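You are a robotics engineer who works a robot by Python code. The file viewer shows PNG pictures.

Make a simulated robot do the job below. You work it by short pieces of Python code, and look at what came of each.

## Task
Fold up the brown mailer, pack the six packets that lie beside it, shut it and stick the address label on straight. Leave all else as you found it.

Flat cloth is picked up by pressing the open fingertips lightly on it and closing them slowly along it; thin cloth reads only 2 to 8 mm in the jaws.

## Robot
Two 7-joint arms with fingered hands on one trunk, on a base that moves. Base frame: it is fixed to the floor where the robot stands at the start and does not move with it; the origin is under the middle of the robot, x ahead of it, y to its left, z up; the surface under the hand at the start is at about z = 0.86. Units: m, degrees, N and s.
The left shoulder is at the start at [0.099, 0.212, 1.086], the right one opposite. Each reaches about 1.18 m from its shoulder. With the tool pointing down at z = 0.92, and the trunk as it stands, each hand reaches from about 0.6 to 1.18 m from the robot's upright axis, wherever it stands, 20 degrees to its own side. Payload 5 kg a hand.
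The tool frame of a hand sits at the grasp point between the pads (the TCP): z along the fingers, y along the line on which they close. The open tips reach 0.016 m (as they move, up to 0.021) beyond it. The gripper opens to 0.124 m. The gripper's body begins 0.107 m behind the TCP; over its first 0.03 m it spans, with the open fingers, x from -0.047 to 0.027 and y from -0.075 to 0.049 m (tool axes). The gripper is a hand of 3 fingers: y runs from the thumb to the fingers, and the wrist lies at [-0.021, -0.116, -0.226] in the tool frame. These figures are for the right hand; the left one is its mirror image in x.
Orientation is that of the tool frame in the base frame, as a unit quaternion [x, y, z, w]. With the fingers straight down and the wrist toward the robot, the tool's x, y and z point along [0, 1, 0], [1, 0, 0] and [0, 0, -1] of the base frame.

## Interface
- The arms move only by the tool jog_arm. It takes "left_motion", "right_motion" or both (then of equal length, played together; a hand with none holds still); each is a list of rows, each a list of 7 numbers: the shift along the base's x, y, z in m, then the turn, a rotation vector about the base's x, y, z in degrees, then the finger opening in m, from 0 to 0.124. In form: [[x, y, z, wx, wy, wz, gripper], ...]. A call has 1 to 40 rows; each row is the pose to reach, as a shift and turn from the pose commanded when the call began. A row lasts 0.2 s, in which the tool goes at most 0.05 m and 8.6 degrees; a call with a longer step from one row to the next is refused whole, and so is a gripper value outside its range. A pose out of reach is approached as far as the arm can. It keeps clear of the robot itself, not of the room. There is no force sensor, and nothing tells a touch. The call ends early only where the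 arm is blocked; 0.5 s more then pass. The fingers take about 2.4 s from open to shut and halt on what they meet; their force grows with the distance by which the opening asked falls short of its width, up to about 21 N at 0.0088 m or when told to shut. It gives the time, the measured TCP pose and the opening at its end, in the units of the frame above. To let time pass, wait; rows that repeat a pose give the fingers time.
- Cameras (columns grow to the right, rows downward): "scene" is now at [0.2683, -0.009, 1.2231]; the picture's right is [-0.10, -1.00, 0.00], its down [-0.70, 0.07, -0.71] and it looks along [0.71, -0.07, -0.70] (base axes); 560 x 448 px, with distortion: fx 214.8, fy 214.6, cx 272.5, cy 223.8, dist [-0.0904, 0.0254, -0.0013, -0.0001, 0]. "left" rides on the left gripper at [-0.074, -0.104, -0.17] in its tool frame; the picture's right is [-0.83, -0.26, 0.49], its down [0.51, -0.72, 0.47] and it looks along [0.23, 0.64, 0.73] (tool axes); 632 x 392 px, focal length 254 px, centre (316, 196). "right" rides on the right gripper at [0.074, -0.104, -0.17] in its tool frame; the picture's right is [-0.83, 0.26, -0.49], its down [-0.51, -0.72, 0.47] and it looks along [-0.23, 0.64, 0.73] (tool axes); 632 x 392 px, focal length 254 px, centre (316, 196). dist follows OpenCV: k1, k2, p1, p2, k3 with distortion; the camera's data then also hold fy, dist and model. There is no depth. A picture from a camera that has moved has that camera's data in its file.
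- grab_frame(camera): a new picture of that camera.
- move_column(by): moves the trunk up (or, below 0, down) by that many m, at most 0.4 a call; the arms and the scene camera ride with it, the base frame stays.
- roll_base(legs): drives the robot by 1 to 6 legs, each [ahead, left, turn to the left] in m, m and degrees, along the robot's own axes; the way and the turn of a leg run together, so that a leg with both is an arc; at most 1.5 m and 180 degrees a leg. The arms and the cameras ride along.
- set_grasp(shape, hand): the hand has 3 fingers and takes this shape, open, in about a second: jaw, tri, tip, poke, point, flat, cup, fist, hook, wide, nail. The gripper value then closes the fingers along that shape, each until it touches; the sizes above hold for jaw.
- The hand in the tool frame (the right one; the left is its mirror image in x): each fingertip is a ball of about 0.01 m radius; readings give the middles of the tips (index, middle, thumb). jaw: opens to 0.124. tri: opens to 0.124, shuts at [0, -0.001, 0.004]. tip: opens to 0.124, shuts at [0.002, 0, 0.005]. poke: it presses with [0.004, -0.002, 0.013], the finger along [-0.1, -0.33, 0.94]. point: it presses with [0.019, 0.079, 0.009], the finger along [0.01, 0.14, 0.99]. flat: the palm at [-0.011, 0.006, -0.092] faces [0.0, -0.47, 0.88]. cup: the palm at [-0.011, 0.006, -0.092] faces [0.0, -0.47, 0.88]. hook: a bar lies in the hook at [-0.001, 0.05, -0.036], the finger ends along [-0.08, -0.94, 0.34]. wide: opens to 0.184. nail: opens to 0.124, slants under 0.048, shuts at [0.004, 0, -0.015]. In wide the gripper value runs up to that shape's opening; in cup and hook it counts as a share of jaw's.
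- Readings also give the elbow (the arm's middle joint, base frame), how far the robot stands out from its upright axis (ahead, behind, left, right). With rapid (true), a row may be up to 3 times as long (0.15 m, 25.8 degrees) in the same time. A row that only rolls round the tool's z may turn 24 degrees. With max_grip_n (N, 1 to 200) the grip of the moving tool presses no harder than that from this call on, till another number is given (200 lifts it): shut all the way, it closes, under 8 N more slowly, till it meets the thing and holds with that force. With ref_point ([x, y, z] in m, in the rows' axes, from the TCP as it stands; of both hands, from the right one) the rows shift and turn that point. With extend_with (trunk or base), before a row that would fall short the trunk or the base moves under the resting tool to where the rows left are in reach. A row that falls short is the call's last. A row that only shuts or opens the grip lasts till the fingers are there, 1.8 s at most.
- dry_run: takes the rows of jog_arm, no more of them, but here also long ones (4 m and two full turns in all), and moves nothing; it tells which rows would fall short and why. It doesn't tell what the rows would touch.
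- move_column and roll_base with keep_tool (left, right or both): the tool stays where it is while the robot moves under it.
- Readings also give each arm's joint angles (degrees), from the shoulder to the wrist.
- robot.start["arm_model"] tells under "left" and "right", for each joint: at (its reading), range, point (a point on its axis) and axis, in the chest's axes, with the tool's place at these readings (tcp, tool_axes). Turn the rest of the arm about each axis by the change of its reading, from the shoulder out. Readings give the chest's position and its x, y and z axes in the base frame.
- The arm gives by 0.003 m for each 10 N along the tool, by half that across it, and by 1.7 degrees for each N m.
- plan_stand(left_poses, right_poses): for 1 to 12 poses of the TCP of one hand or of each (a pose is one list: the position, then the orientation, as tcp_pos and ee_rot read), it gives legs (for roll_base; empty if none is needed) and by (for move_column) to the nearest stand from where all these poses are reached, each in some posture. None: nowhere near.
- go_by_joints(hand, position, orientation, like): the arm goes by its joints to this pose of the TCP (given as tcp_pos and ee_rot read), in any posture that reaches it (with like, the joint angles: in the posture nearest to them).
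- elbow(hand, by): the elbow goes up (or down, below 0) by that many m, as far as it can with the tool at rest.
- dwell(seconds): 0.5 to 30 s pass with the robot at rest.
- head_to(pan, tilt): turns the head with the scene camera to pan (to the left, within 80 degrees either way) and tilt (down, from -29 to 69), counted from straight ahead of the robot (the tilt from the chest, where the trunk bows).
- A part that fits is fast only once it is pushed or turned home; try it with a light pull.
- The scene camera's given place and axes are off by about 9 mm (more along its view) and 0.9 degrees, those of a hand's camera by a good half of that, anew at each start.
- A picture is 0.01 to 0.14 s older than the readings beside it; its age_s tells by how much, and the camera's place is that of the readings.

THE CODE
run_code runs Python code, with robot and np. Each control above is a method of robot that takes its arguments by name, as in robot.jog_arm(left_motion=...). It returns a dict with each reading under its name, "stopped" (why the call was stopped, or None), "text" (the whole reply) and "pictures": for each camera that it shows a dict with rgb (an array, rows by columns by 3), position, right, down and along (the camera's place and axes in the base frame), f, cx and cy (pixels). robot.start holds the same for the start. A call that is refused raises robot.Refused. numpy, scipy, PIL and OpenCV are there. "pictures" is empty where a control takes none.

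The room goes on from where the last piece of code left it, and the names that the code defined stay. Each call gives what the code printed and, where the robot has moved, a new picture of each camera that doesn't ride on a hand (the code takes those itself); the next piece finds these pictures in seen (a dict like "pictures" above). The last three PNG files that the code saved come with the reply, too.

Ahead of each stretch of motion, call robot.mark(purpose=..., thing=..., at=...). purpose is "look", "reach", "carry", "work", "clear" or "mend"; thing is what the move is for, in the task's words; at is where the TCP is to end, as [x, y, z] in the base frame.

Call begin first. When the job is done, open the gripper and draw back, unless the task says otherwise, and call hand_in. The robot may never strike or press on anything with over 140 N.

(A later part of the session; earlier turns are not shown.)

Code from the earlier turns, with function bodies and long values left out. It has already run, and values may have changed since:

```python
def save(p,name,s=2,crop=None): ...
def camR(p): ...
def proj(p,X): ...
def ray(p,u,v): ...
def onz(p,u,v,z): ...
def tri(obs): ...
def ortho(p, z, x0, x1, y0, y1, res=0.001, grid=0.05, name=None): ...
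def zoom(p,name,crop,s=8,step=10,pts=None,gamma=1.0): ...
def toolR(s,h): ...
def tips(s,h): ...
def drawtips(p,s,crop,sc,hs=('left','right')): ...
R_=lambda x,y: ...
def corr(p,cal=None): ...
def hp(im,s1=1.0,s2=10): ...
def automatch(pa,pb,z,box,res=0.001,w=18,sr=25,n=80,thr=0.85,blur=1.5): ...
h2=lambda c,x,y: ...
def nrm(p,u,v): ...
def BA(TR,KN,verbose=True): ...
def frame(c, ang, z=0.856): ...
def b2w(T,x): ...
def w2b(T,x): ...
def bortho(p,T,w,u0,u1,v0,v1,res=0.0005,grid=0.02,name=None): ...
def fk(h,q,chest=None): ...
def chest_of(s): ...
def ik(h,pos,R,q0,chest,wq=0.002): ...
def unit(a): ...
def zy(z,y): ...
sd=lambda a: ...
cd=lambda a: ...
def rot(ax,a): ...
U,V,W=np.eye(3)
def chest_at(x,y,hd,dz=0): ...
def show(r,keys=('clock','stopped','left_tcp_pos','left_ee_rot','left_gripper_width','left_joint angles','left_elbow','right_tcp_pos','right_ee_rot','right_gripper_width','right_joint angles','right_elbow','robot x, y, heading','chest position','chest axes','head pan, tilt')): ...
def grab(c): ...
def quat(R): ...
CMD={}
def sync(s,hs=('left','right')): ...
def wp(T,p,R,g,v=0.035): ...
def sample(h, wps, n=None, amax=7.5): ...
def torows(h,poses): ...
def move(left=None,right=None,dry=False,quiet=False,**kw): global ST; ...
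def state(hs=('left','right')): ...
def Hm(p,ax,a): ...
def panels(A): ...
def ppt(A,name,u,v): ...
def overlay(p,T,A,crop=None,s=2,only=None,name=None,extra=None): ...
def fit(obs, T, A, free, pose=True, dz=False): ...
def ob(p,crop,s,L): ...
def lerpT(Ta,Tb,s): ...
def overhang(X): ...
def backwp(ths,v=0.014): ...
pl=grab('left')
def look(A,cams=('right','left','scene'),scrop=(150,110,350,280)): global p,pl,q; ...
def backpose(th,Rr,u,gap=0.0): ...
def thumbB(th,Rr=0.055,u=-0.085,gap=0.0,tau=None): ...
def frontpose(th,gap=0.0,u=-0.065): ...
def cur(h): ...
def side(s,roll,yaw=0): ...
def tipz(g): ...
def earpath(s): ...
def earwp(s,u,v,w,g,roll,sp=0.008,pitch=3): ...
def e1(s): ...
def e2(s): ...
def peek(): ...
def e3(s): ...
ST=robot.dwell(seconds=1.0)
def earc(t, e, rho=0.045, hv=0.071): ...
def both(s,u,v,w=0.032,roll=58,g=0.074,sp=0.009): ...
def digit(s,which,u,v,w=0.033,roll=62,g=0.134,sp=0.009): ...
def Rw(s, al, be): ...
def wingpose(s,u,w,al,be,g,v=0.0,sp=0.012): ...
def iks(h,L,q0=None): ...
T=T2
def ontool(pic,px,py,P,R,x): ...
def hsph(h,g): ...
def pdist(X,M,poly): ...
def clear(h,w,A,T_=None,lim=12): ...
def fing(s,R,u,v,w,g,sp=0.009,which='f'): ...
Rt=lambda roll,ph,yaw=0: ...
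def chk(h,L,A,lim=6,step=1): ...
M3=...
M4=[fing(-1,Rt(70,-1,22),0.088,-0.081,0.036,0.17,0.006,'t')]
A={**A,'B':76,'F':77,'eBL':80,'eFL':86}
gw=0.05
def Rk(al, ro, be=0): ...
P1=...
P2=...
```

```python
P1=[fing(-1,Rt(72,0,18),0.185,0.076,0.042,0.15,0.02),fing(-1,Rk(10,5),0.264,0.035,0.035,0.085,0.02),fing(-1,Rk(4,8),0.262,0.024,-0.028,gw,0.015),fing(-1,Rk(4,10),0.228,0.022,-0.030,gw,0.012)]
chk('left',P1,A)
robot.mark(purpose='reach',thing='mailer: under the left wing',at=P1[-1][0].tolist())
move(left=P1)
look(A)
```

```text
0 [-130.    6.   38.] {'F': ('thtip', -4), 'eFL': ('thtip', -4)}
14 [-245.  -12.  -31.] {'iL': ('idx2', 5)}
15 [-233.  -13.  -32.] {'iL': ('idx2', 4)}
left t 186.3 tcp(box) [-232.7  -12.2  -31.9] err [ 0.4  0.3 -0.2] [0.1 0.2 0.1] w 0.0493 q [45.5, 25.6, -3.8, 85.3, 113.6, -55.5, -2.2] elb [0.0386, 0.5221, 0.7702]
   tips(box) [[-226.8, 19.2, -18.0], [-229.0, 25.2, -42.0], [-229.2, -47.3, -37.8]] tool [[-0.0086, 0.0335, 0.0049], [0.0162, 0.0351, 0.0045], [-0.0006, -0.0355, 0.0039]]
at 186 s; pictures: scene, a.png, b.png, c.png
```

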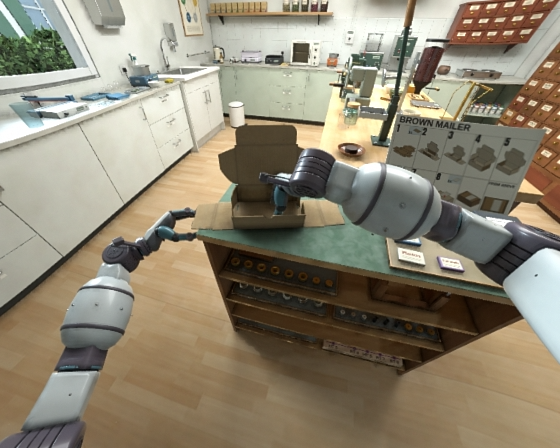

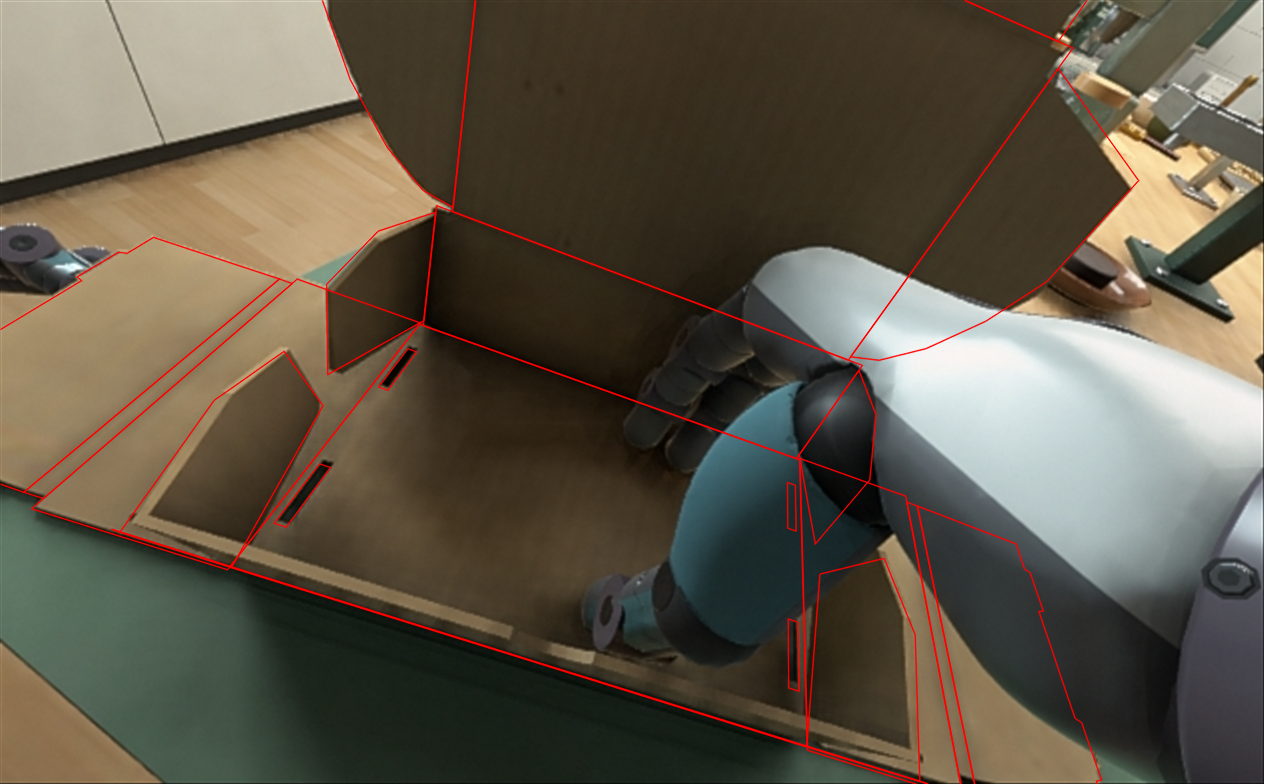

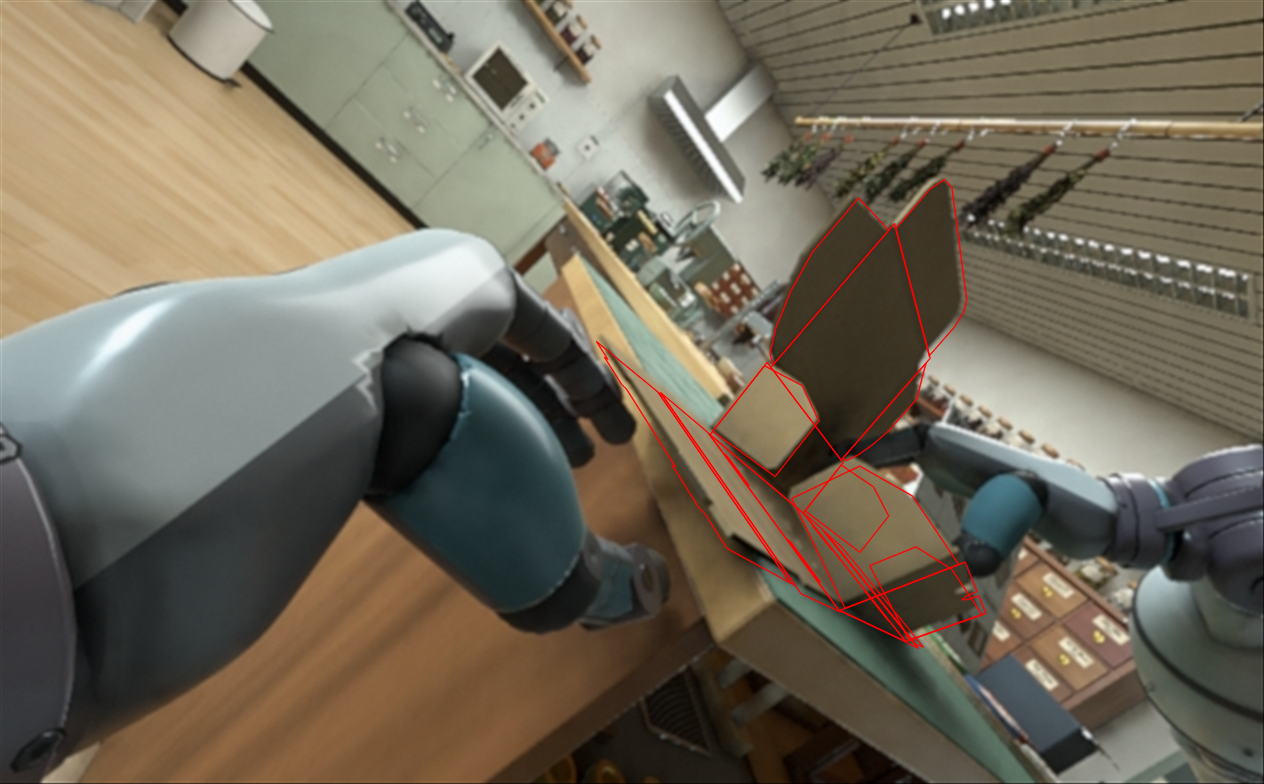

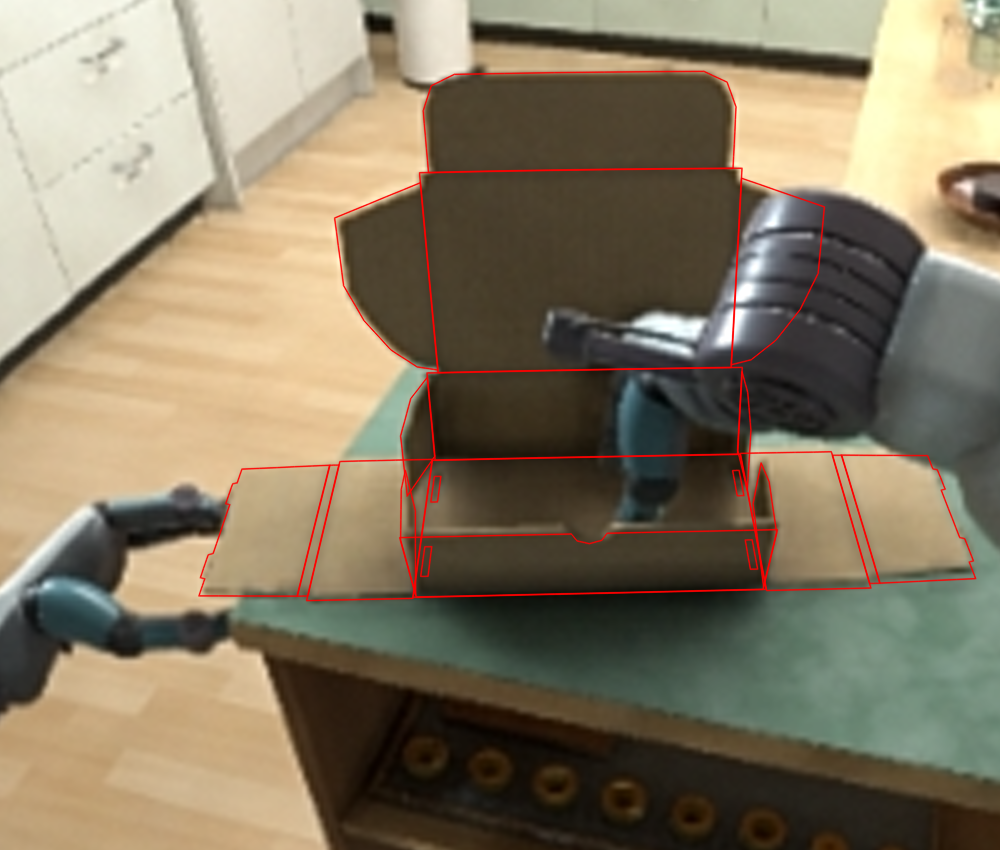

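```python
A['F']=82
P2=[fing(-1,Rk(5,14),0.225,0.022,0.012,gw,0.012),fing(-1,Rk(8,32),0.203,0.017,0.056,gw,0.014),fing(-1,Rk(12,56),0.172,0.01,0.086,gw,0.014),fing(-1,Rk(16,78),0.134,0.004,0.104,gw,0.012)]
chk('left',P2,{**A,'oL':90},lim=8)
robot.mark(purpose='work',thing='mailer: fold the left side wall up',at=P2[-1][0].tolist())
move(left=P2)
look({**A,'oL':60,'sL':22,'iL':20})
```

```text
2 [-231.  -12.    3.] {'table': ('thtip', 8)}
3 [-227.  -13.   14.] {'table': ('thtip', 3)}
4 [-220.  -13.   26.] {'table': ('thtip', 2)}
5 [-213.  -14.   37.] {'table': ('thtip', 8)}
left t 189.3 tcp(box) [-147.6   -6.9   73.7] err [ 0.3  0.2 -0.2] [ 0.1 -0.1  0.1] w 0.0507 q [60.5, 12.8, 0.4, 76.6, 120.7, -83.6, -62.7] elb [0.1798, 0.4646, 0.7934]
   tips(box) [[-132.8, -7.4, 106.6], [-134.8, 16.3, 102.3], [-153.3, -14.8, 39.3]] tool [[-0.0079, 0.0348, 0.0052], [0.0162, 0.0351, 0.0045], [-0.0006, -0.0355, 0.0039]]
at 189 s; pictures: scene, a.png, b.png, c.png
```

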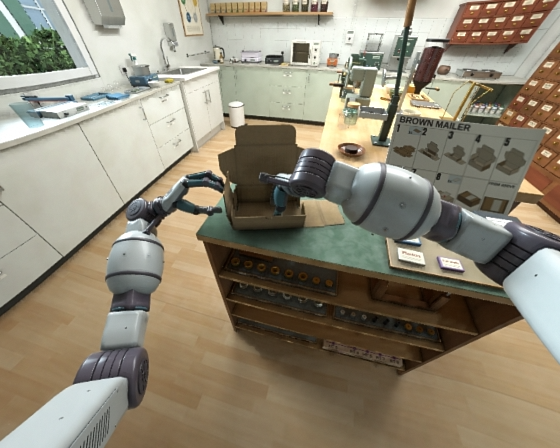

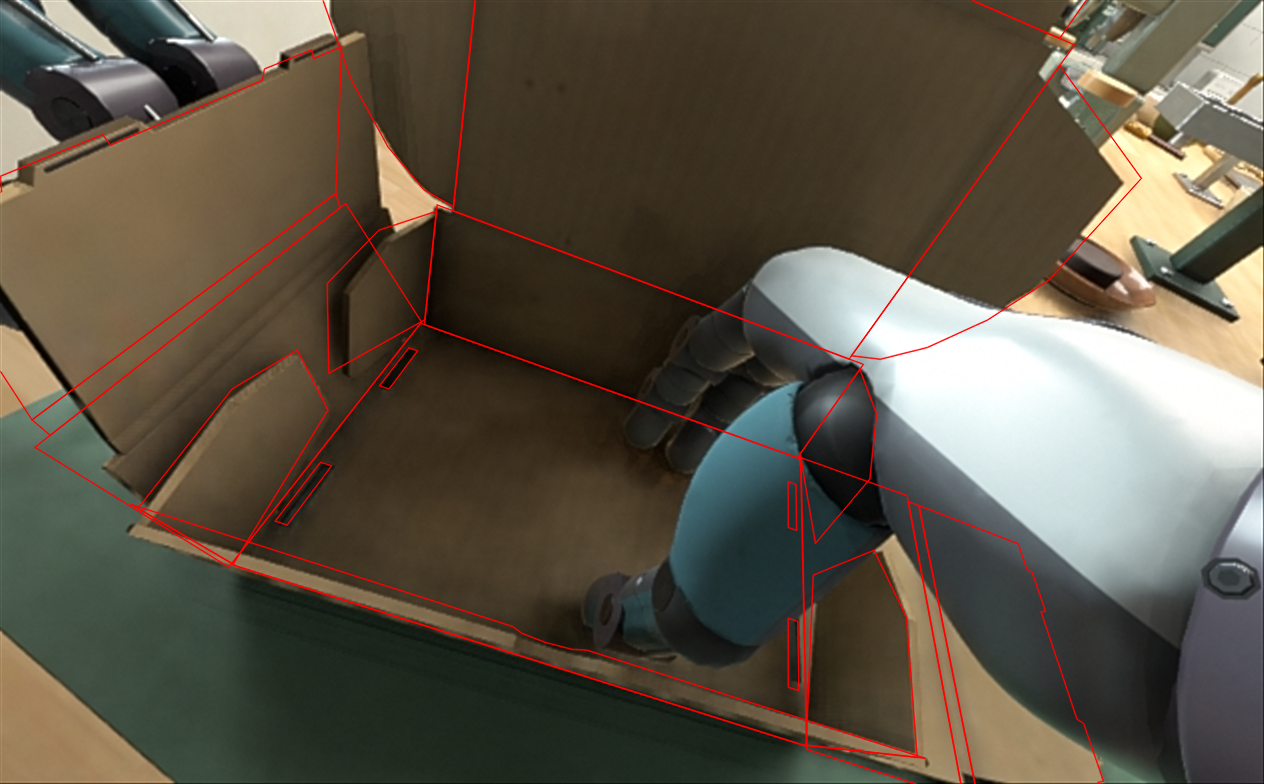

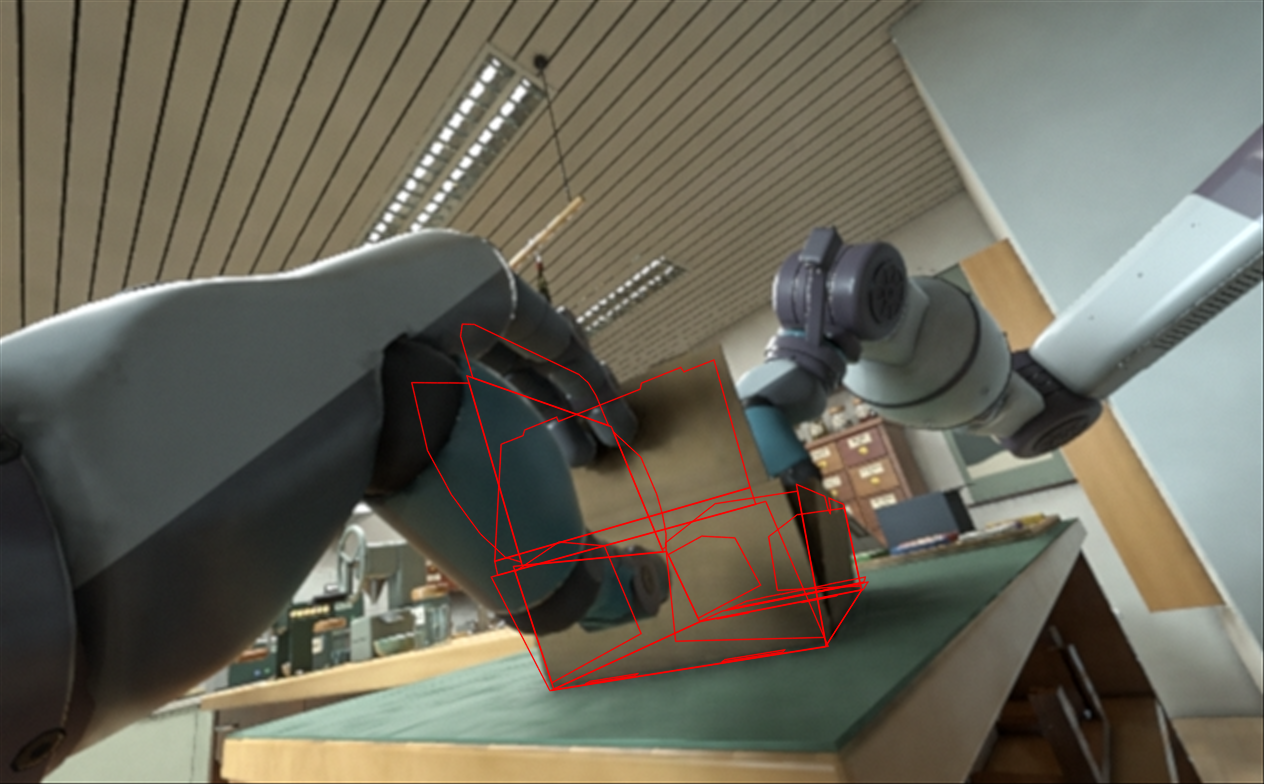

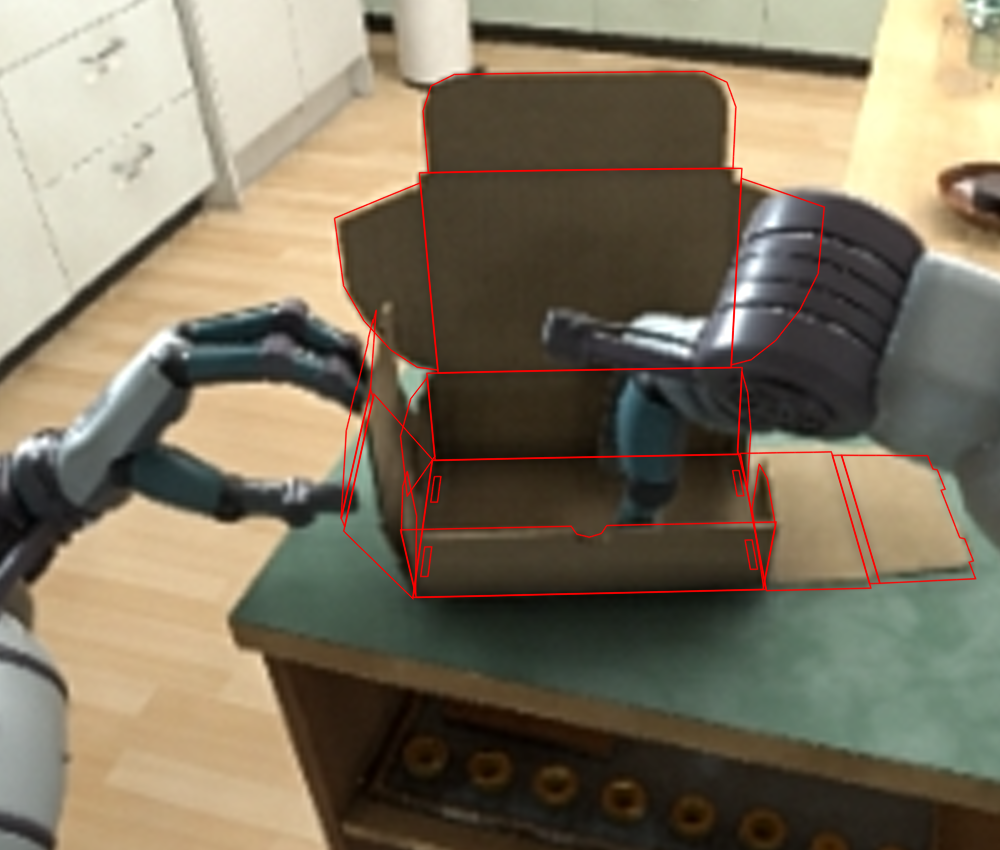

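```python
P3=[fing(-1,Rk(22,90),0.098,0.002,0.110,gw,0.010),fing(-1,Rk(36,90),0.078,0.002,0.104,gw,0.008)]
for w in P3: 
    nm,C,r=hsph('left',gw);X=w2b(T,w[0]+C@w[1].T);print((X[[nm.index('idxtip'),nm.index('midtip'),nm.index('thtip')]]*1000).round().tolist(),clear('left',w,{**A,'oL':90,'sL':25,'iL':25}))
robot.mark(purpose='work',thing='mailer: roll the left inner wall over',at=P3[-1][0].tolist())
move(left=P3)
look({**A,'oL':92,'sL':25,'iL':22,'eBL':92,'eFL':92})
```

```text
[[-98.0, -11.0, 110.0], [-98.0, 14.0, 110.0], [-125.0, -2.0, 46.0]] {'eFL': ('thtip', 6), 'eBL': ('thtip', 7), 'oL': ('thtip', 6)}
[[-78.0, -11.0, 104.0], [-78.0, 14.0, 104.0], [-120.0, -2.0, 49.0]] {'eFL': ('thtip', 2), 'eBL': ('thtip', 6), 'oL': ('thtip', 1), 'sL': ('thtip', 10), 'iL': ('idxtip', -4)}
left t 191.0 tcp(box) [-104.3   -3.1   79.6] err [-2.1 -1.1  0.4] [ 0.2 -0.2  0. ] w 0.0503 q [67.6, 16.1, -9.0, 79.5, 110.0, -87.0, -66.5] elb [0.2137, 0.4997, 0.8297]
   tips(box) [[-80.1, -11.6, 104.7], [-80.1, 13.0, 105.5], [-121.9, -3.6, 48.5]] tool [[-0.0084, 0.0345, 0.0049], [0.0162, 0.0351, 0.0045], [-0.0006, -0.0355, 0.0039]]
at 191 s; pictures: scene, a.png, b.png, c.png
```

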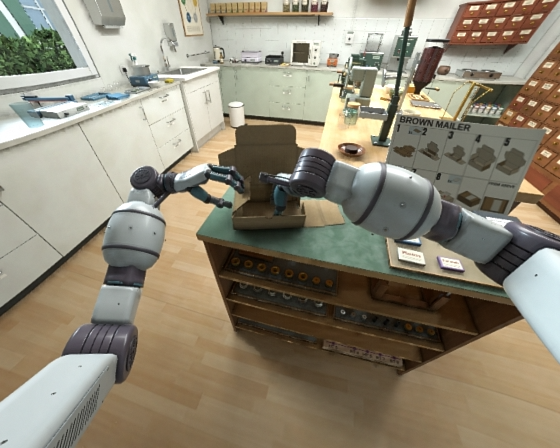

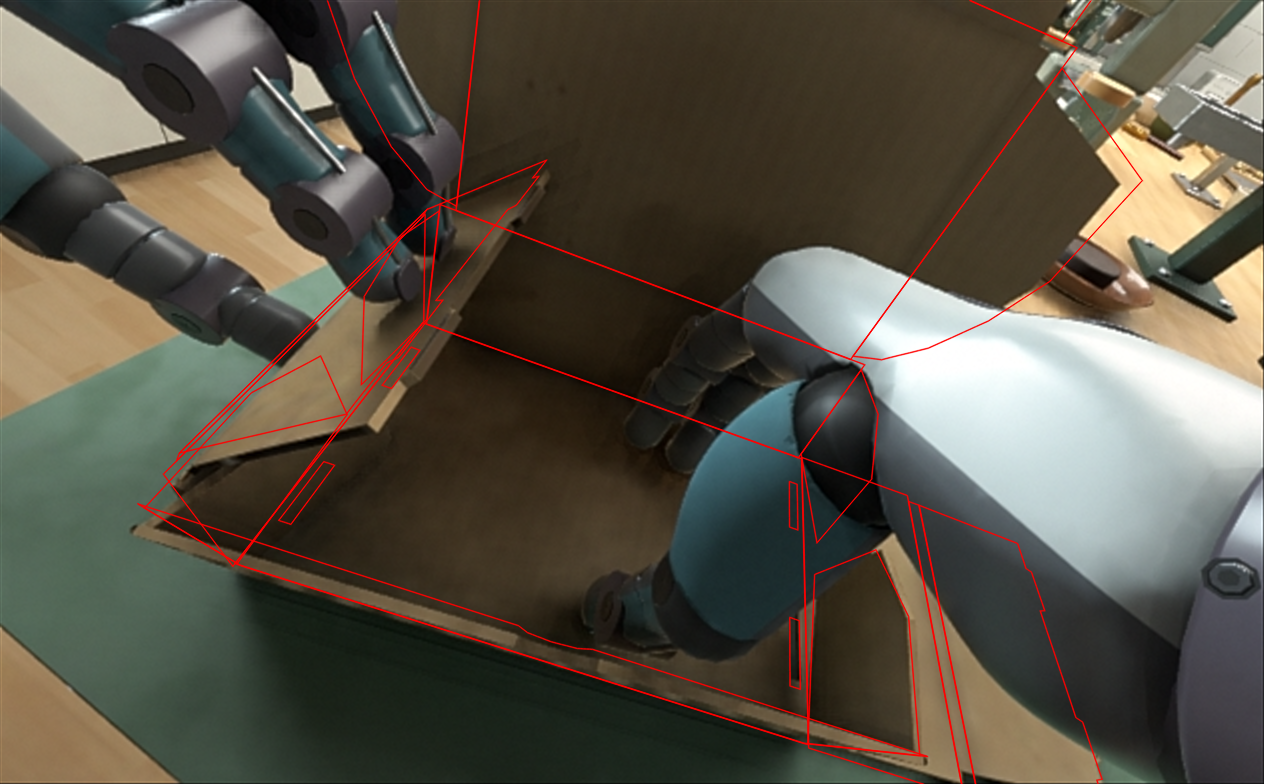

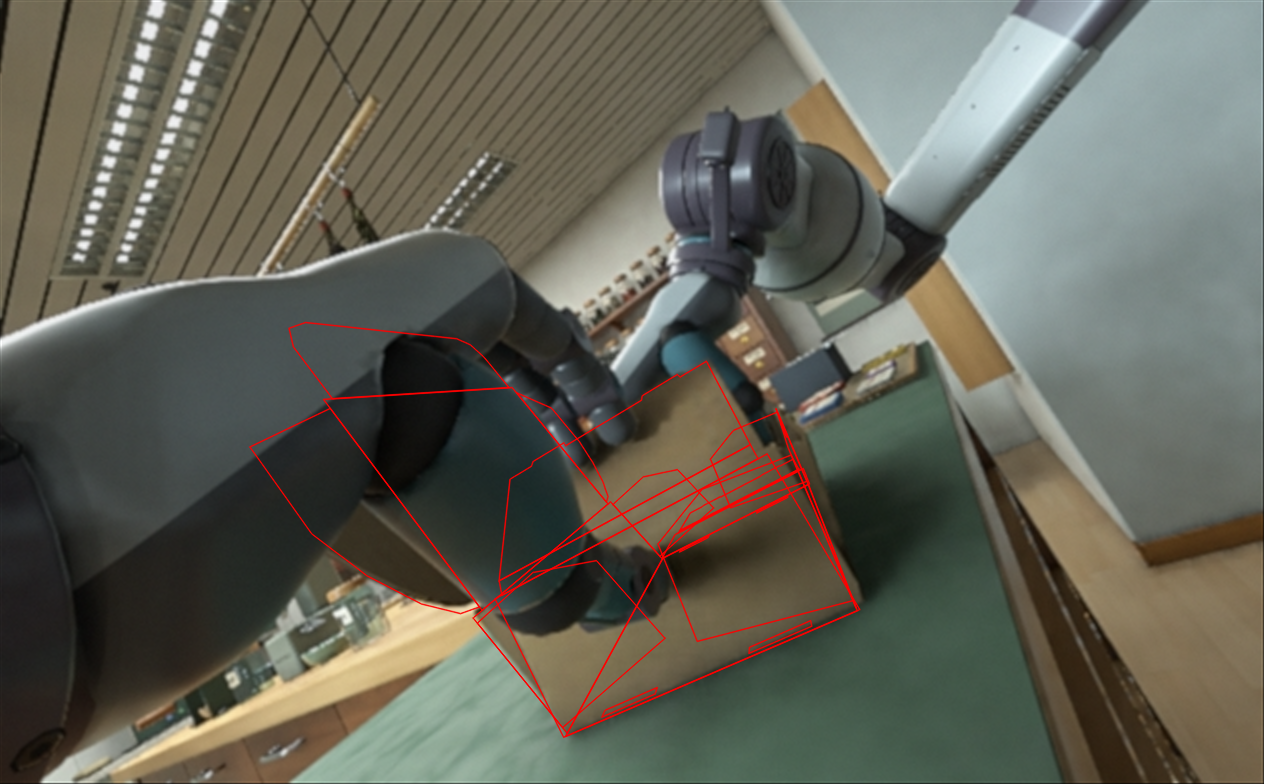

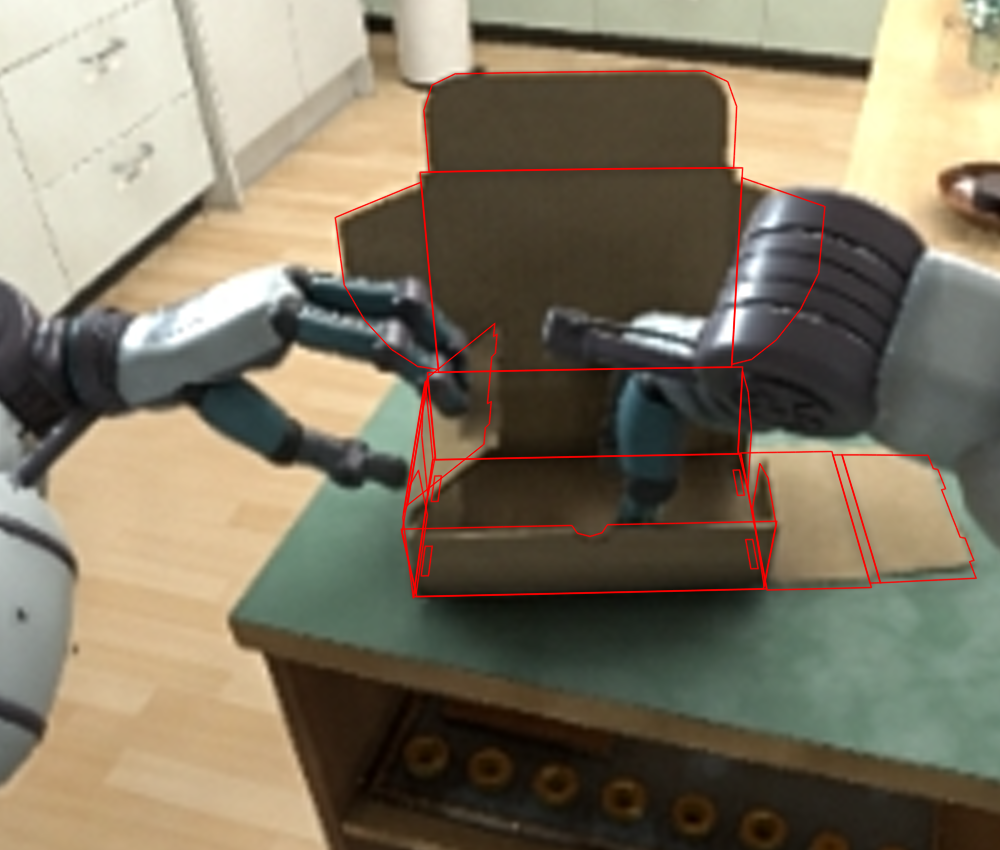

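```python
def th(al,u,w,g,sp=0.008,be=0,v=0.0): return fing(-1,Rk(al,90,be),u,v,w,g,sp,'t')
P4=[th(50,0.1205,0.047,gw),th(65,0.1205,0.046,gw),th(82,0.1205,0.045,gw)]
for w in P4: 
    nm,C,r=hsph('left',w[2]);X=w2b(T,w[0]+C@w[1].T);print((X[[nm.index('idxtip'),nm.index('midtip'),nm.index('thtip')]]*1000).round().tolist(),clear('left',w,{**A,'oL':90,'sL':55,'iL':55}))
iks('left',P4+[th(92,0.12,0.03,0.01)])
robot.mark(purpose='work',thing='mailer: roll the left inner wall over',at=P4[-1][0].tolist())
move(left=P4)
look({**A,'oL':90,'sL':58,'iL':55,'eBL':92,'eFL':92})
```

```text
[[-66.0, -8.0, 91.0], [-66.0, 16.0, 91.0], [-120.0, 0.0, 47.0]] {'eFL': ('thtip', 3), 'eBL': ('thtip', 4), 'oL': ('thtip', 1), 'sL': ('thtip', 11)}
[[-57.0, -9.0, 75.0], [-57.0, 16.0, 75.0], [-120.0, -0.0, 46.0]] {'eFL': ('thtip', 3), 'eBL': ('thtip', 3), 'oL': ('thtip', 1), 'sL': ('th2', 11), 'iL': ('idxtip', 10)}
[[-51.0, -9.0, 54.0], [-51.0, 16.0, 54.0], [-120.0, -0.0, 45.0]] {'eFL': ('thtip', 3), 'eBL': ('thtip', 3), 'oL': ('thtip', 1), 'sL': ('th2', 9), 'iL': ('idxtip', -8)}
[ 72.  19. -15.  82. 101. -88. -61.] 0.0 0.0 elb [0.22 0.52 0.86] wrist(box) [-276.   21.  159.]
[ 76.  21. -22.  85.  92. -90. -55.] 0.0 0.0 elb [0.24 0.54 0.88] wrist(box) [-242.   21.  194.]
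[ 82.  21. -31.  87.  82. -94. -49.] 0.0 0.0 elb [0.27 0.55 0.92] wrist(box) [-193.   21.  222.]
[ 84.  22. -35.  87.  77. -97. -48.] 0.0 0.0 elb [0.27 0.56 0.93] wrist(box) [-181.   21.  218.]
left t 193.0 tcp(box) [-86.9  -1.4  54.1] err [-0.9 -1.4  0.2] [ 0.2  0.1 -0. ] w 0.0503 q [81.8, 22.0, -31.0, 87.2, 82.6, -93.7, -49.1] elb [0.2652, 0.5524, 0.9174]
   tips(box) [[-52.1, -9.8, 54.0], [-51.4, 13.8, 53.6], [-121.5, -2.0, 45.4]] tool [[-0.0084, 0.0345, 0.0049], [0.0152, 0.0351, 0.0054], [-0.0006, -0.0355, 0.0039]]
at 193 s; pictures: scene, a.png, b.png, c.png
```

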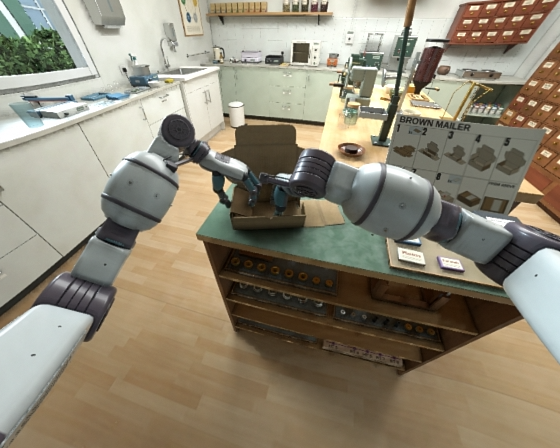

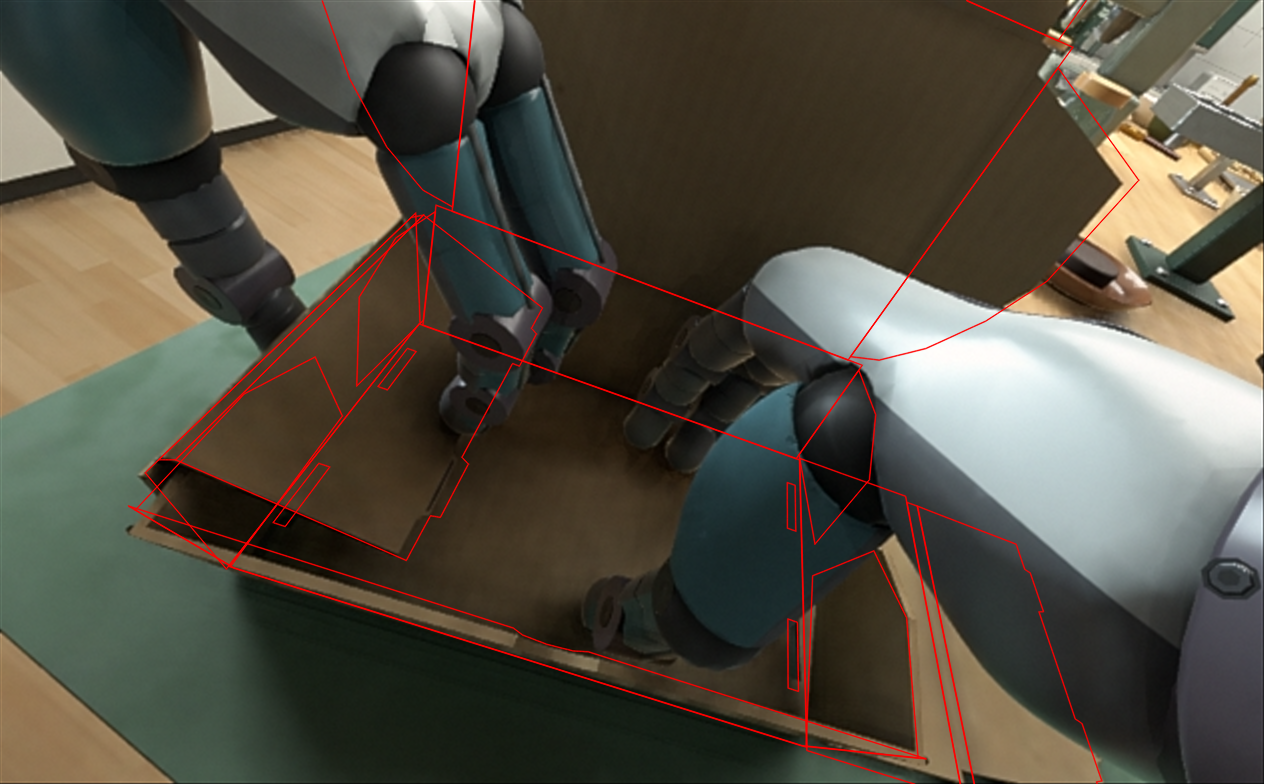

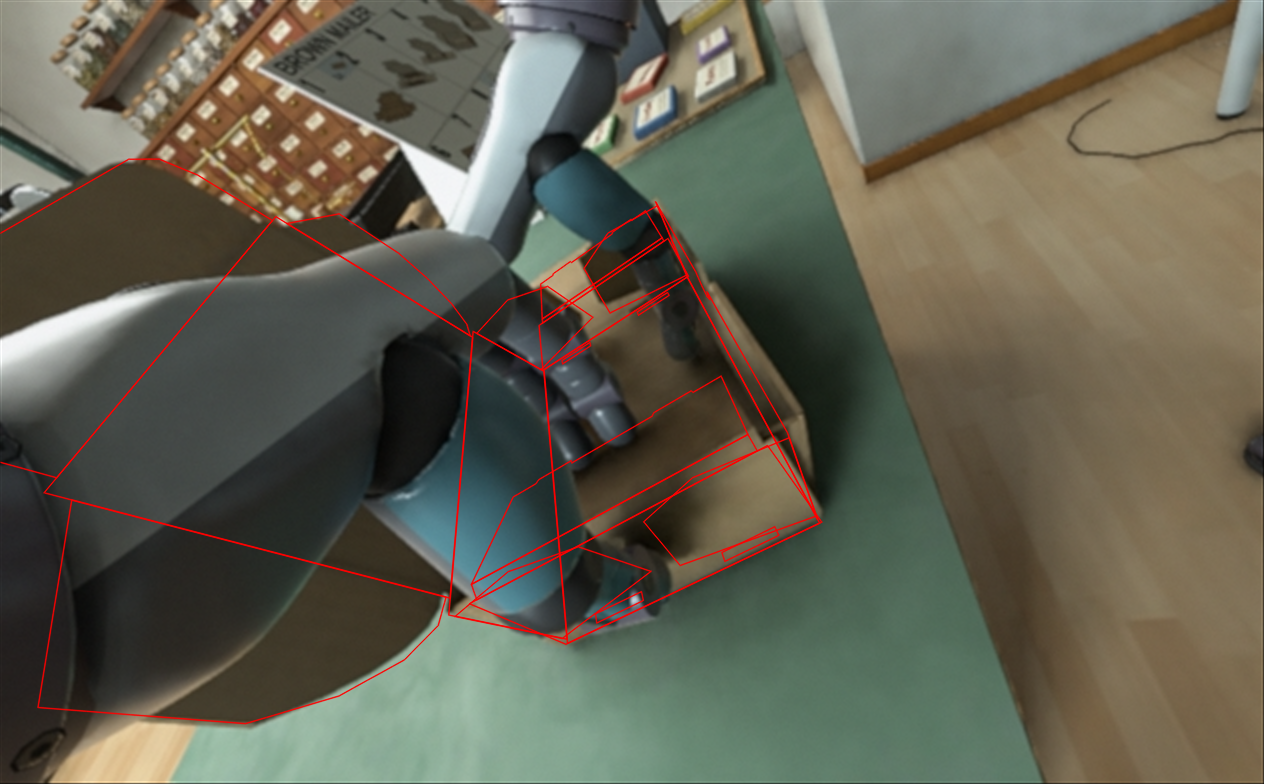

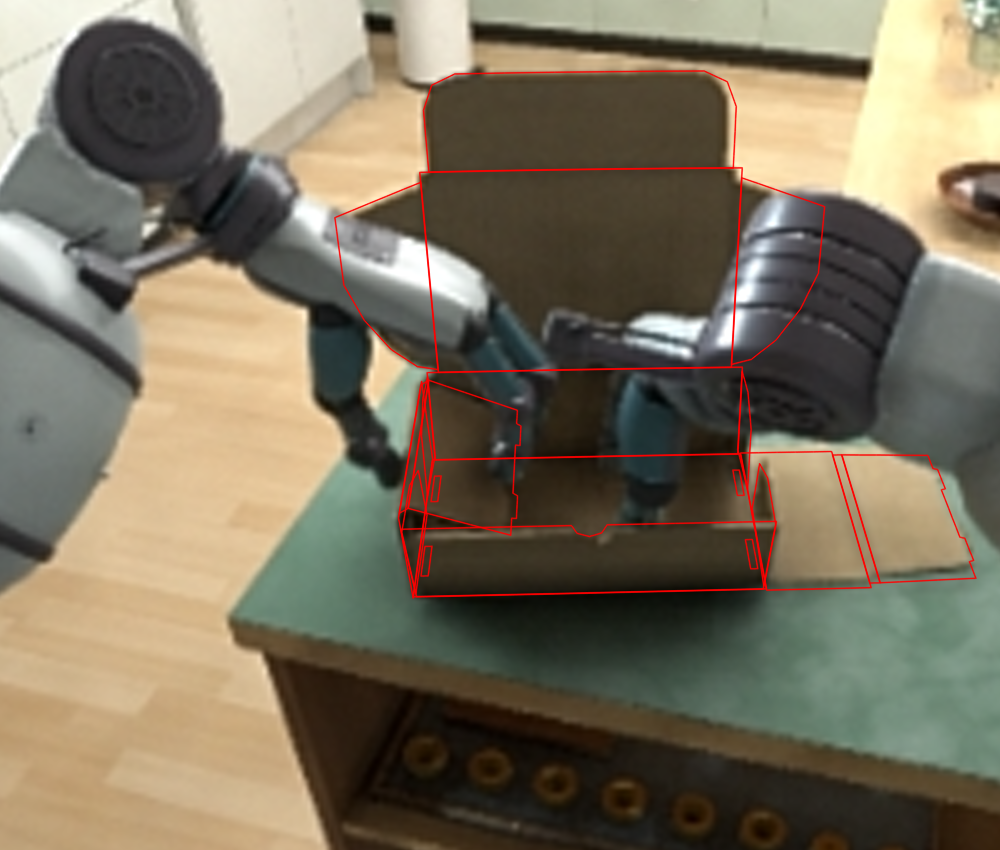

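```python
P5=[th(88,0.1205,0.038,0.030,sp=0.004)]
robot.mark(purpose='work',thing='mailer: press the left inner wall against the ears',at=P5[-1][0].tolist())
move(left=P5)
look({**A,'oL':90,'sL':72,'iL':68,'eBL':92,'eFL':92},cams=('right','scene'))
```

```text
left t 194.2 tcp(box) [-90.8  -1.2  46.8] err [ 4.7 -1.2  3.9] [ 0.4 -0.5 -0. ] w 0.0466 q [83.4, 22.3, -33.8, 87.2, 79.8, -95.5, -48.3] elb [0.2708, 0.5551, 0.9252]
   tips(box) [[-56.7, -10.0, 43.1], [-56.2, 14.4, 43.9], [-120.4, -1.9, 41.7]] tool [[-0.0088, 0.0339, 0.0051], [0.0156, 0.0344, 0.0045], [-0.0007, -0.0298, 0.0038]]
at 194 s; pictures: scene, a.png, c.png
```

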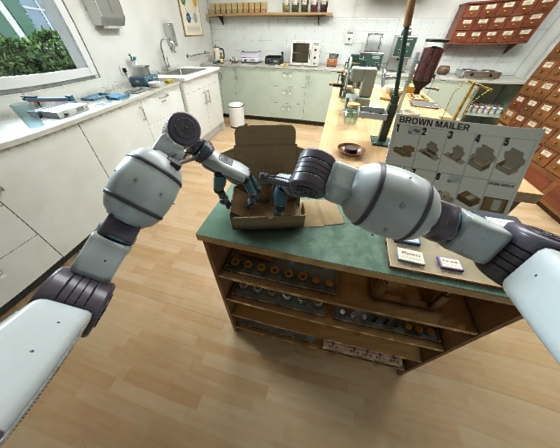

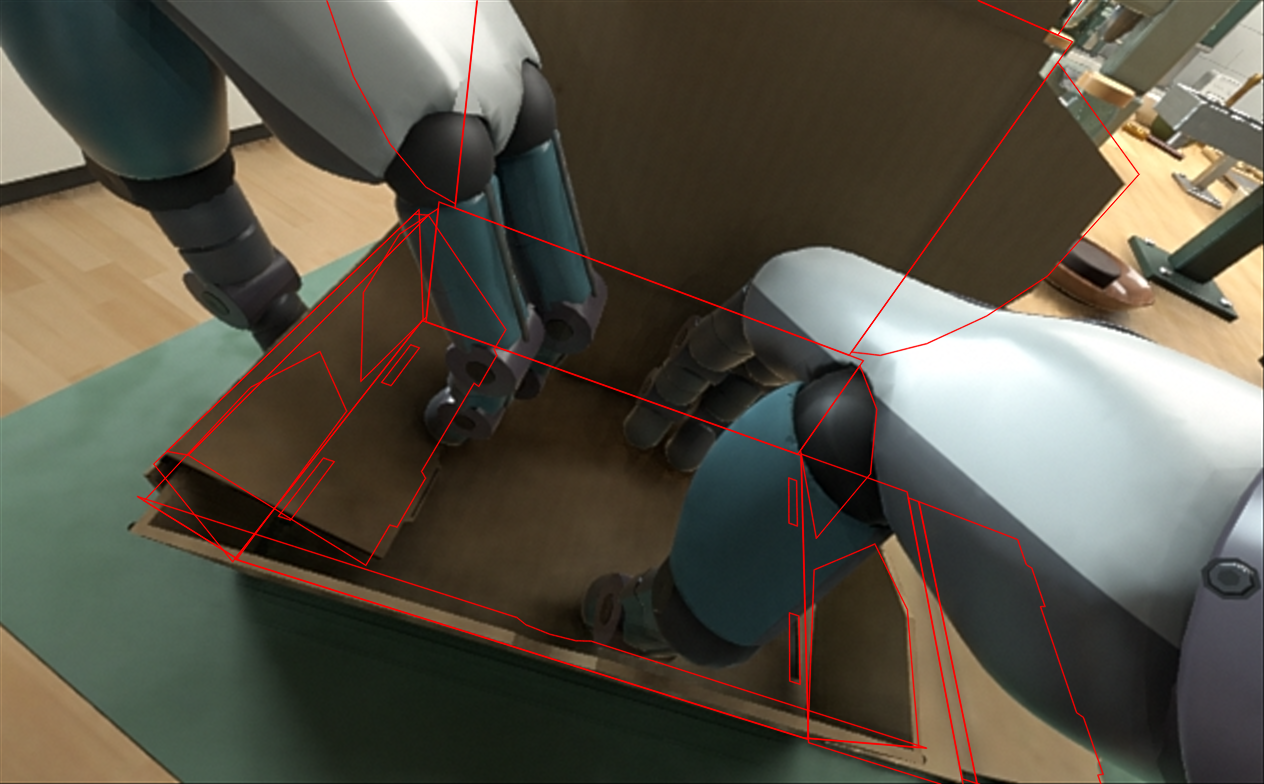

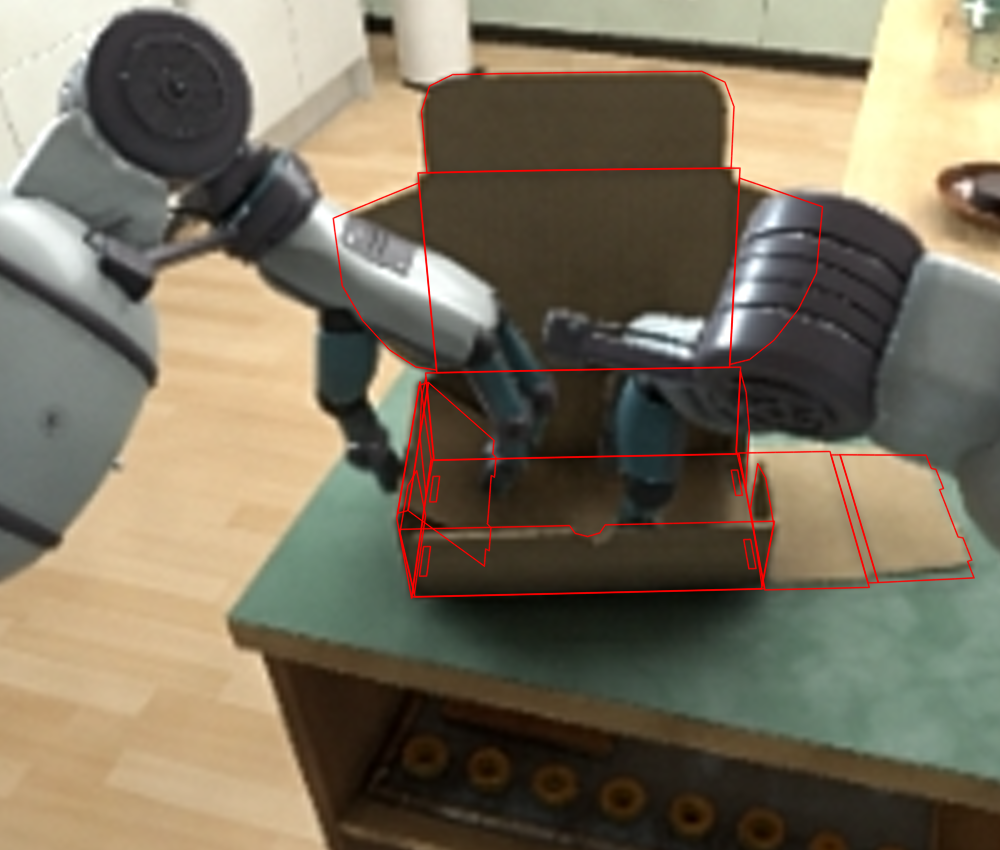

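```python
peek();print(ST['text'][:900]);print(cur('left')[0])
look({**A,'oL':90,'sL':66,'iL':64,'eBL':92,'eFL':92},cams=('right','left'));print((w2b(T,pl['position'])*1000).round(1), (w2b(T,CMD['left'][0]+CMD['left'][1]@[-0.074,-0.104,-0.17])*1000).round(1))
```

```text
left [[-61.0, -10.0, 40.0], [-60.0, 16.0, 40.0], [-125.0, -1.0, 40.0]]
right [[15.0, 36.0, 16.0], [39.0, 35.0, 10.0], [21.0, -44.0, 13.0]]
clock: 194.2
left_tcp_pos: [0.6659, 0.3357, 0.9063]
left_ee_rot: [0.992, 0.125, 0.006, 0.021]
left_gripper_width: 0.0466
left_shape: wide
left_fingertips: [[-0.0088, 0.0339, 0.0051], [0.0156, 0.0344, 0.0045], [-0.0007, -0.0298, 0.0038]]
left_joint angles: [83.4, 22.3, -33.8, 87.2, 79.8, -95.5, -48.3]
left_elbow: [0.2708, 0.5551, 0.9252]
right_tcp_pos: [0.691, 0.224, 0.8807]
right_ee_rot: [0.622, 0.773, 0.095, -0.082]
right_gripper_width: 0.06
right_shape: wide
right_fingertips: [[0.0087, 0.0398, 0.0045], [-0.0153, 0.0404, 0.005], [0.0004, -0.04, 0.0027]]
right_joint angles: [92.5, 43.2, -66.5, 115.2, 38.4, -76.5, 77.1]
right_elbow: [0.5039, -0.3046, 1.0125]
left joints allow a turn about the tool's z of: [130.0, -120.0]
trunk travel left (down, up): [-0.374, 0.189]
robot x, y, heading: [-0.0444, 0.0552, 18.0]
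stands out: [0.85, 0.28, 0.467, 0.604]
chest position: [0.0117, 0.0775, 1.1902]
[-9.54494730e-02  5.55111512e-17  4.28772219e-02]
[-203.4  -75.2  213.5] [-205.3  -74.   209.1]
at 194 s; pictures: scene, a.png, b.png
```

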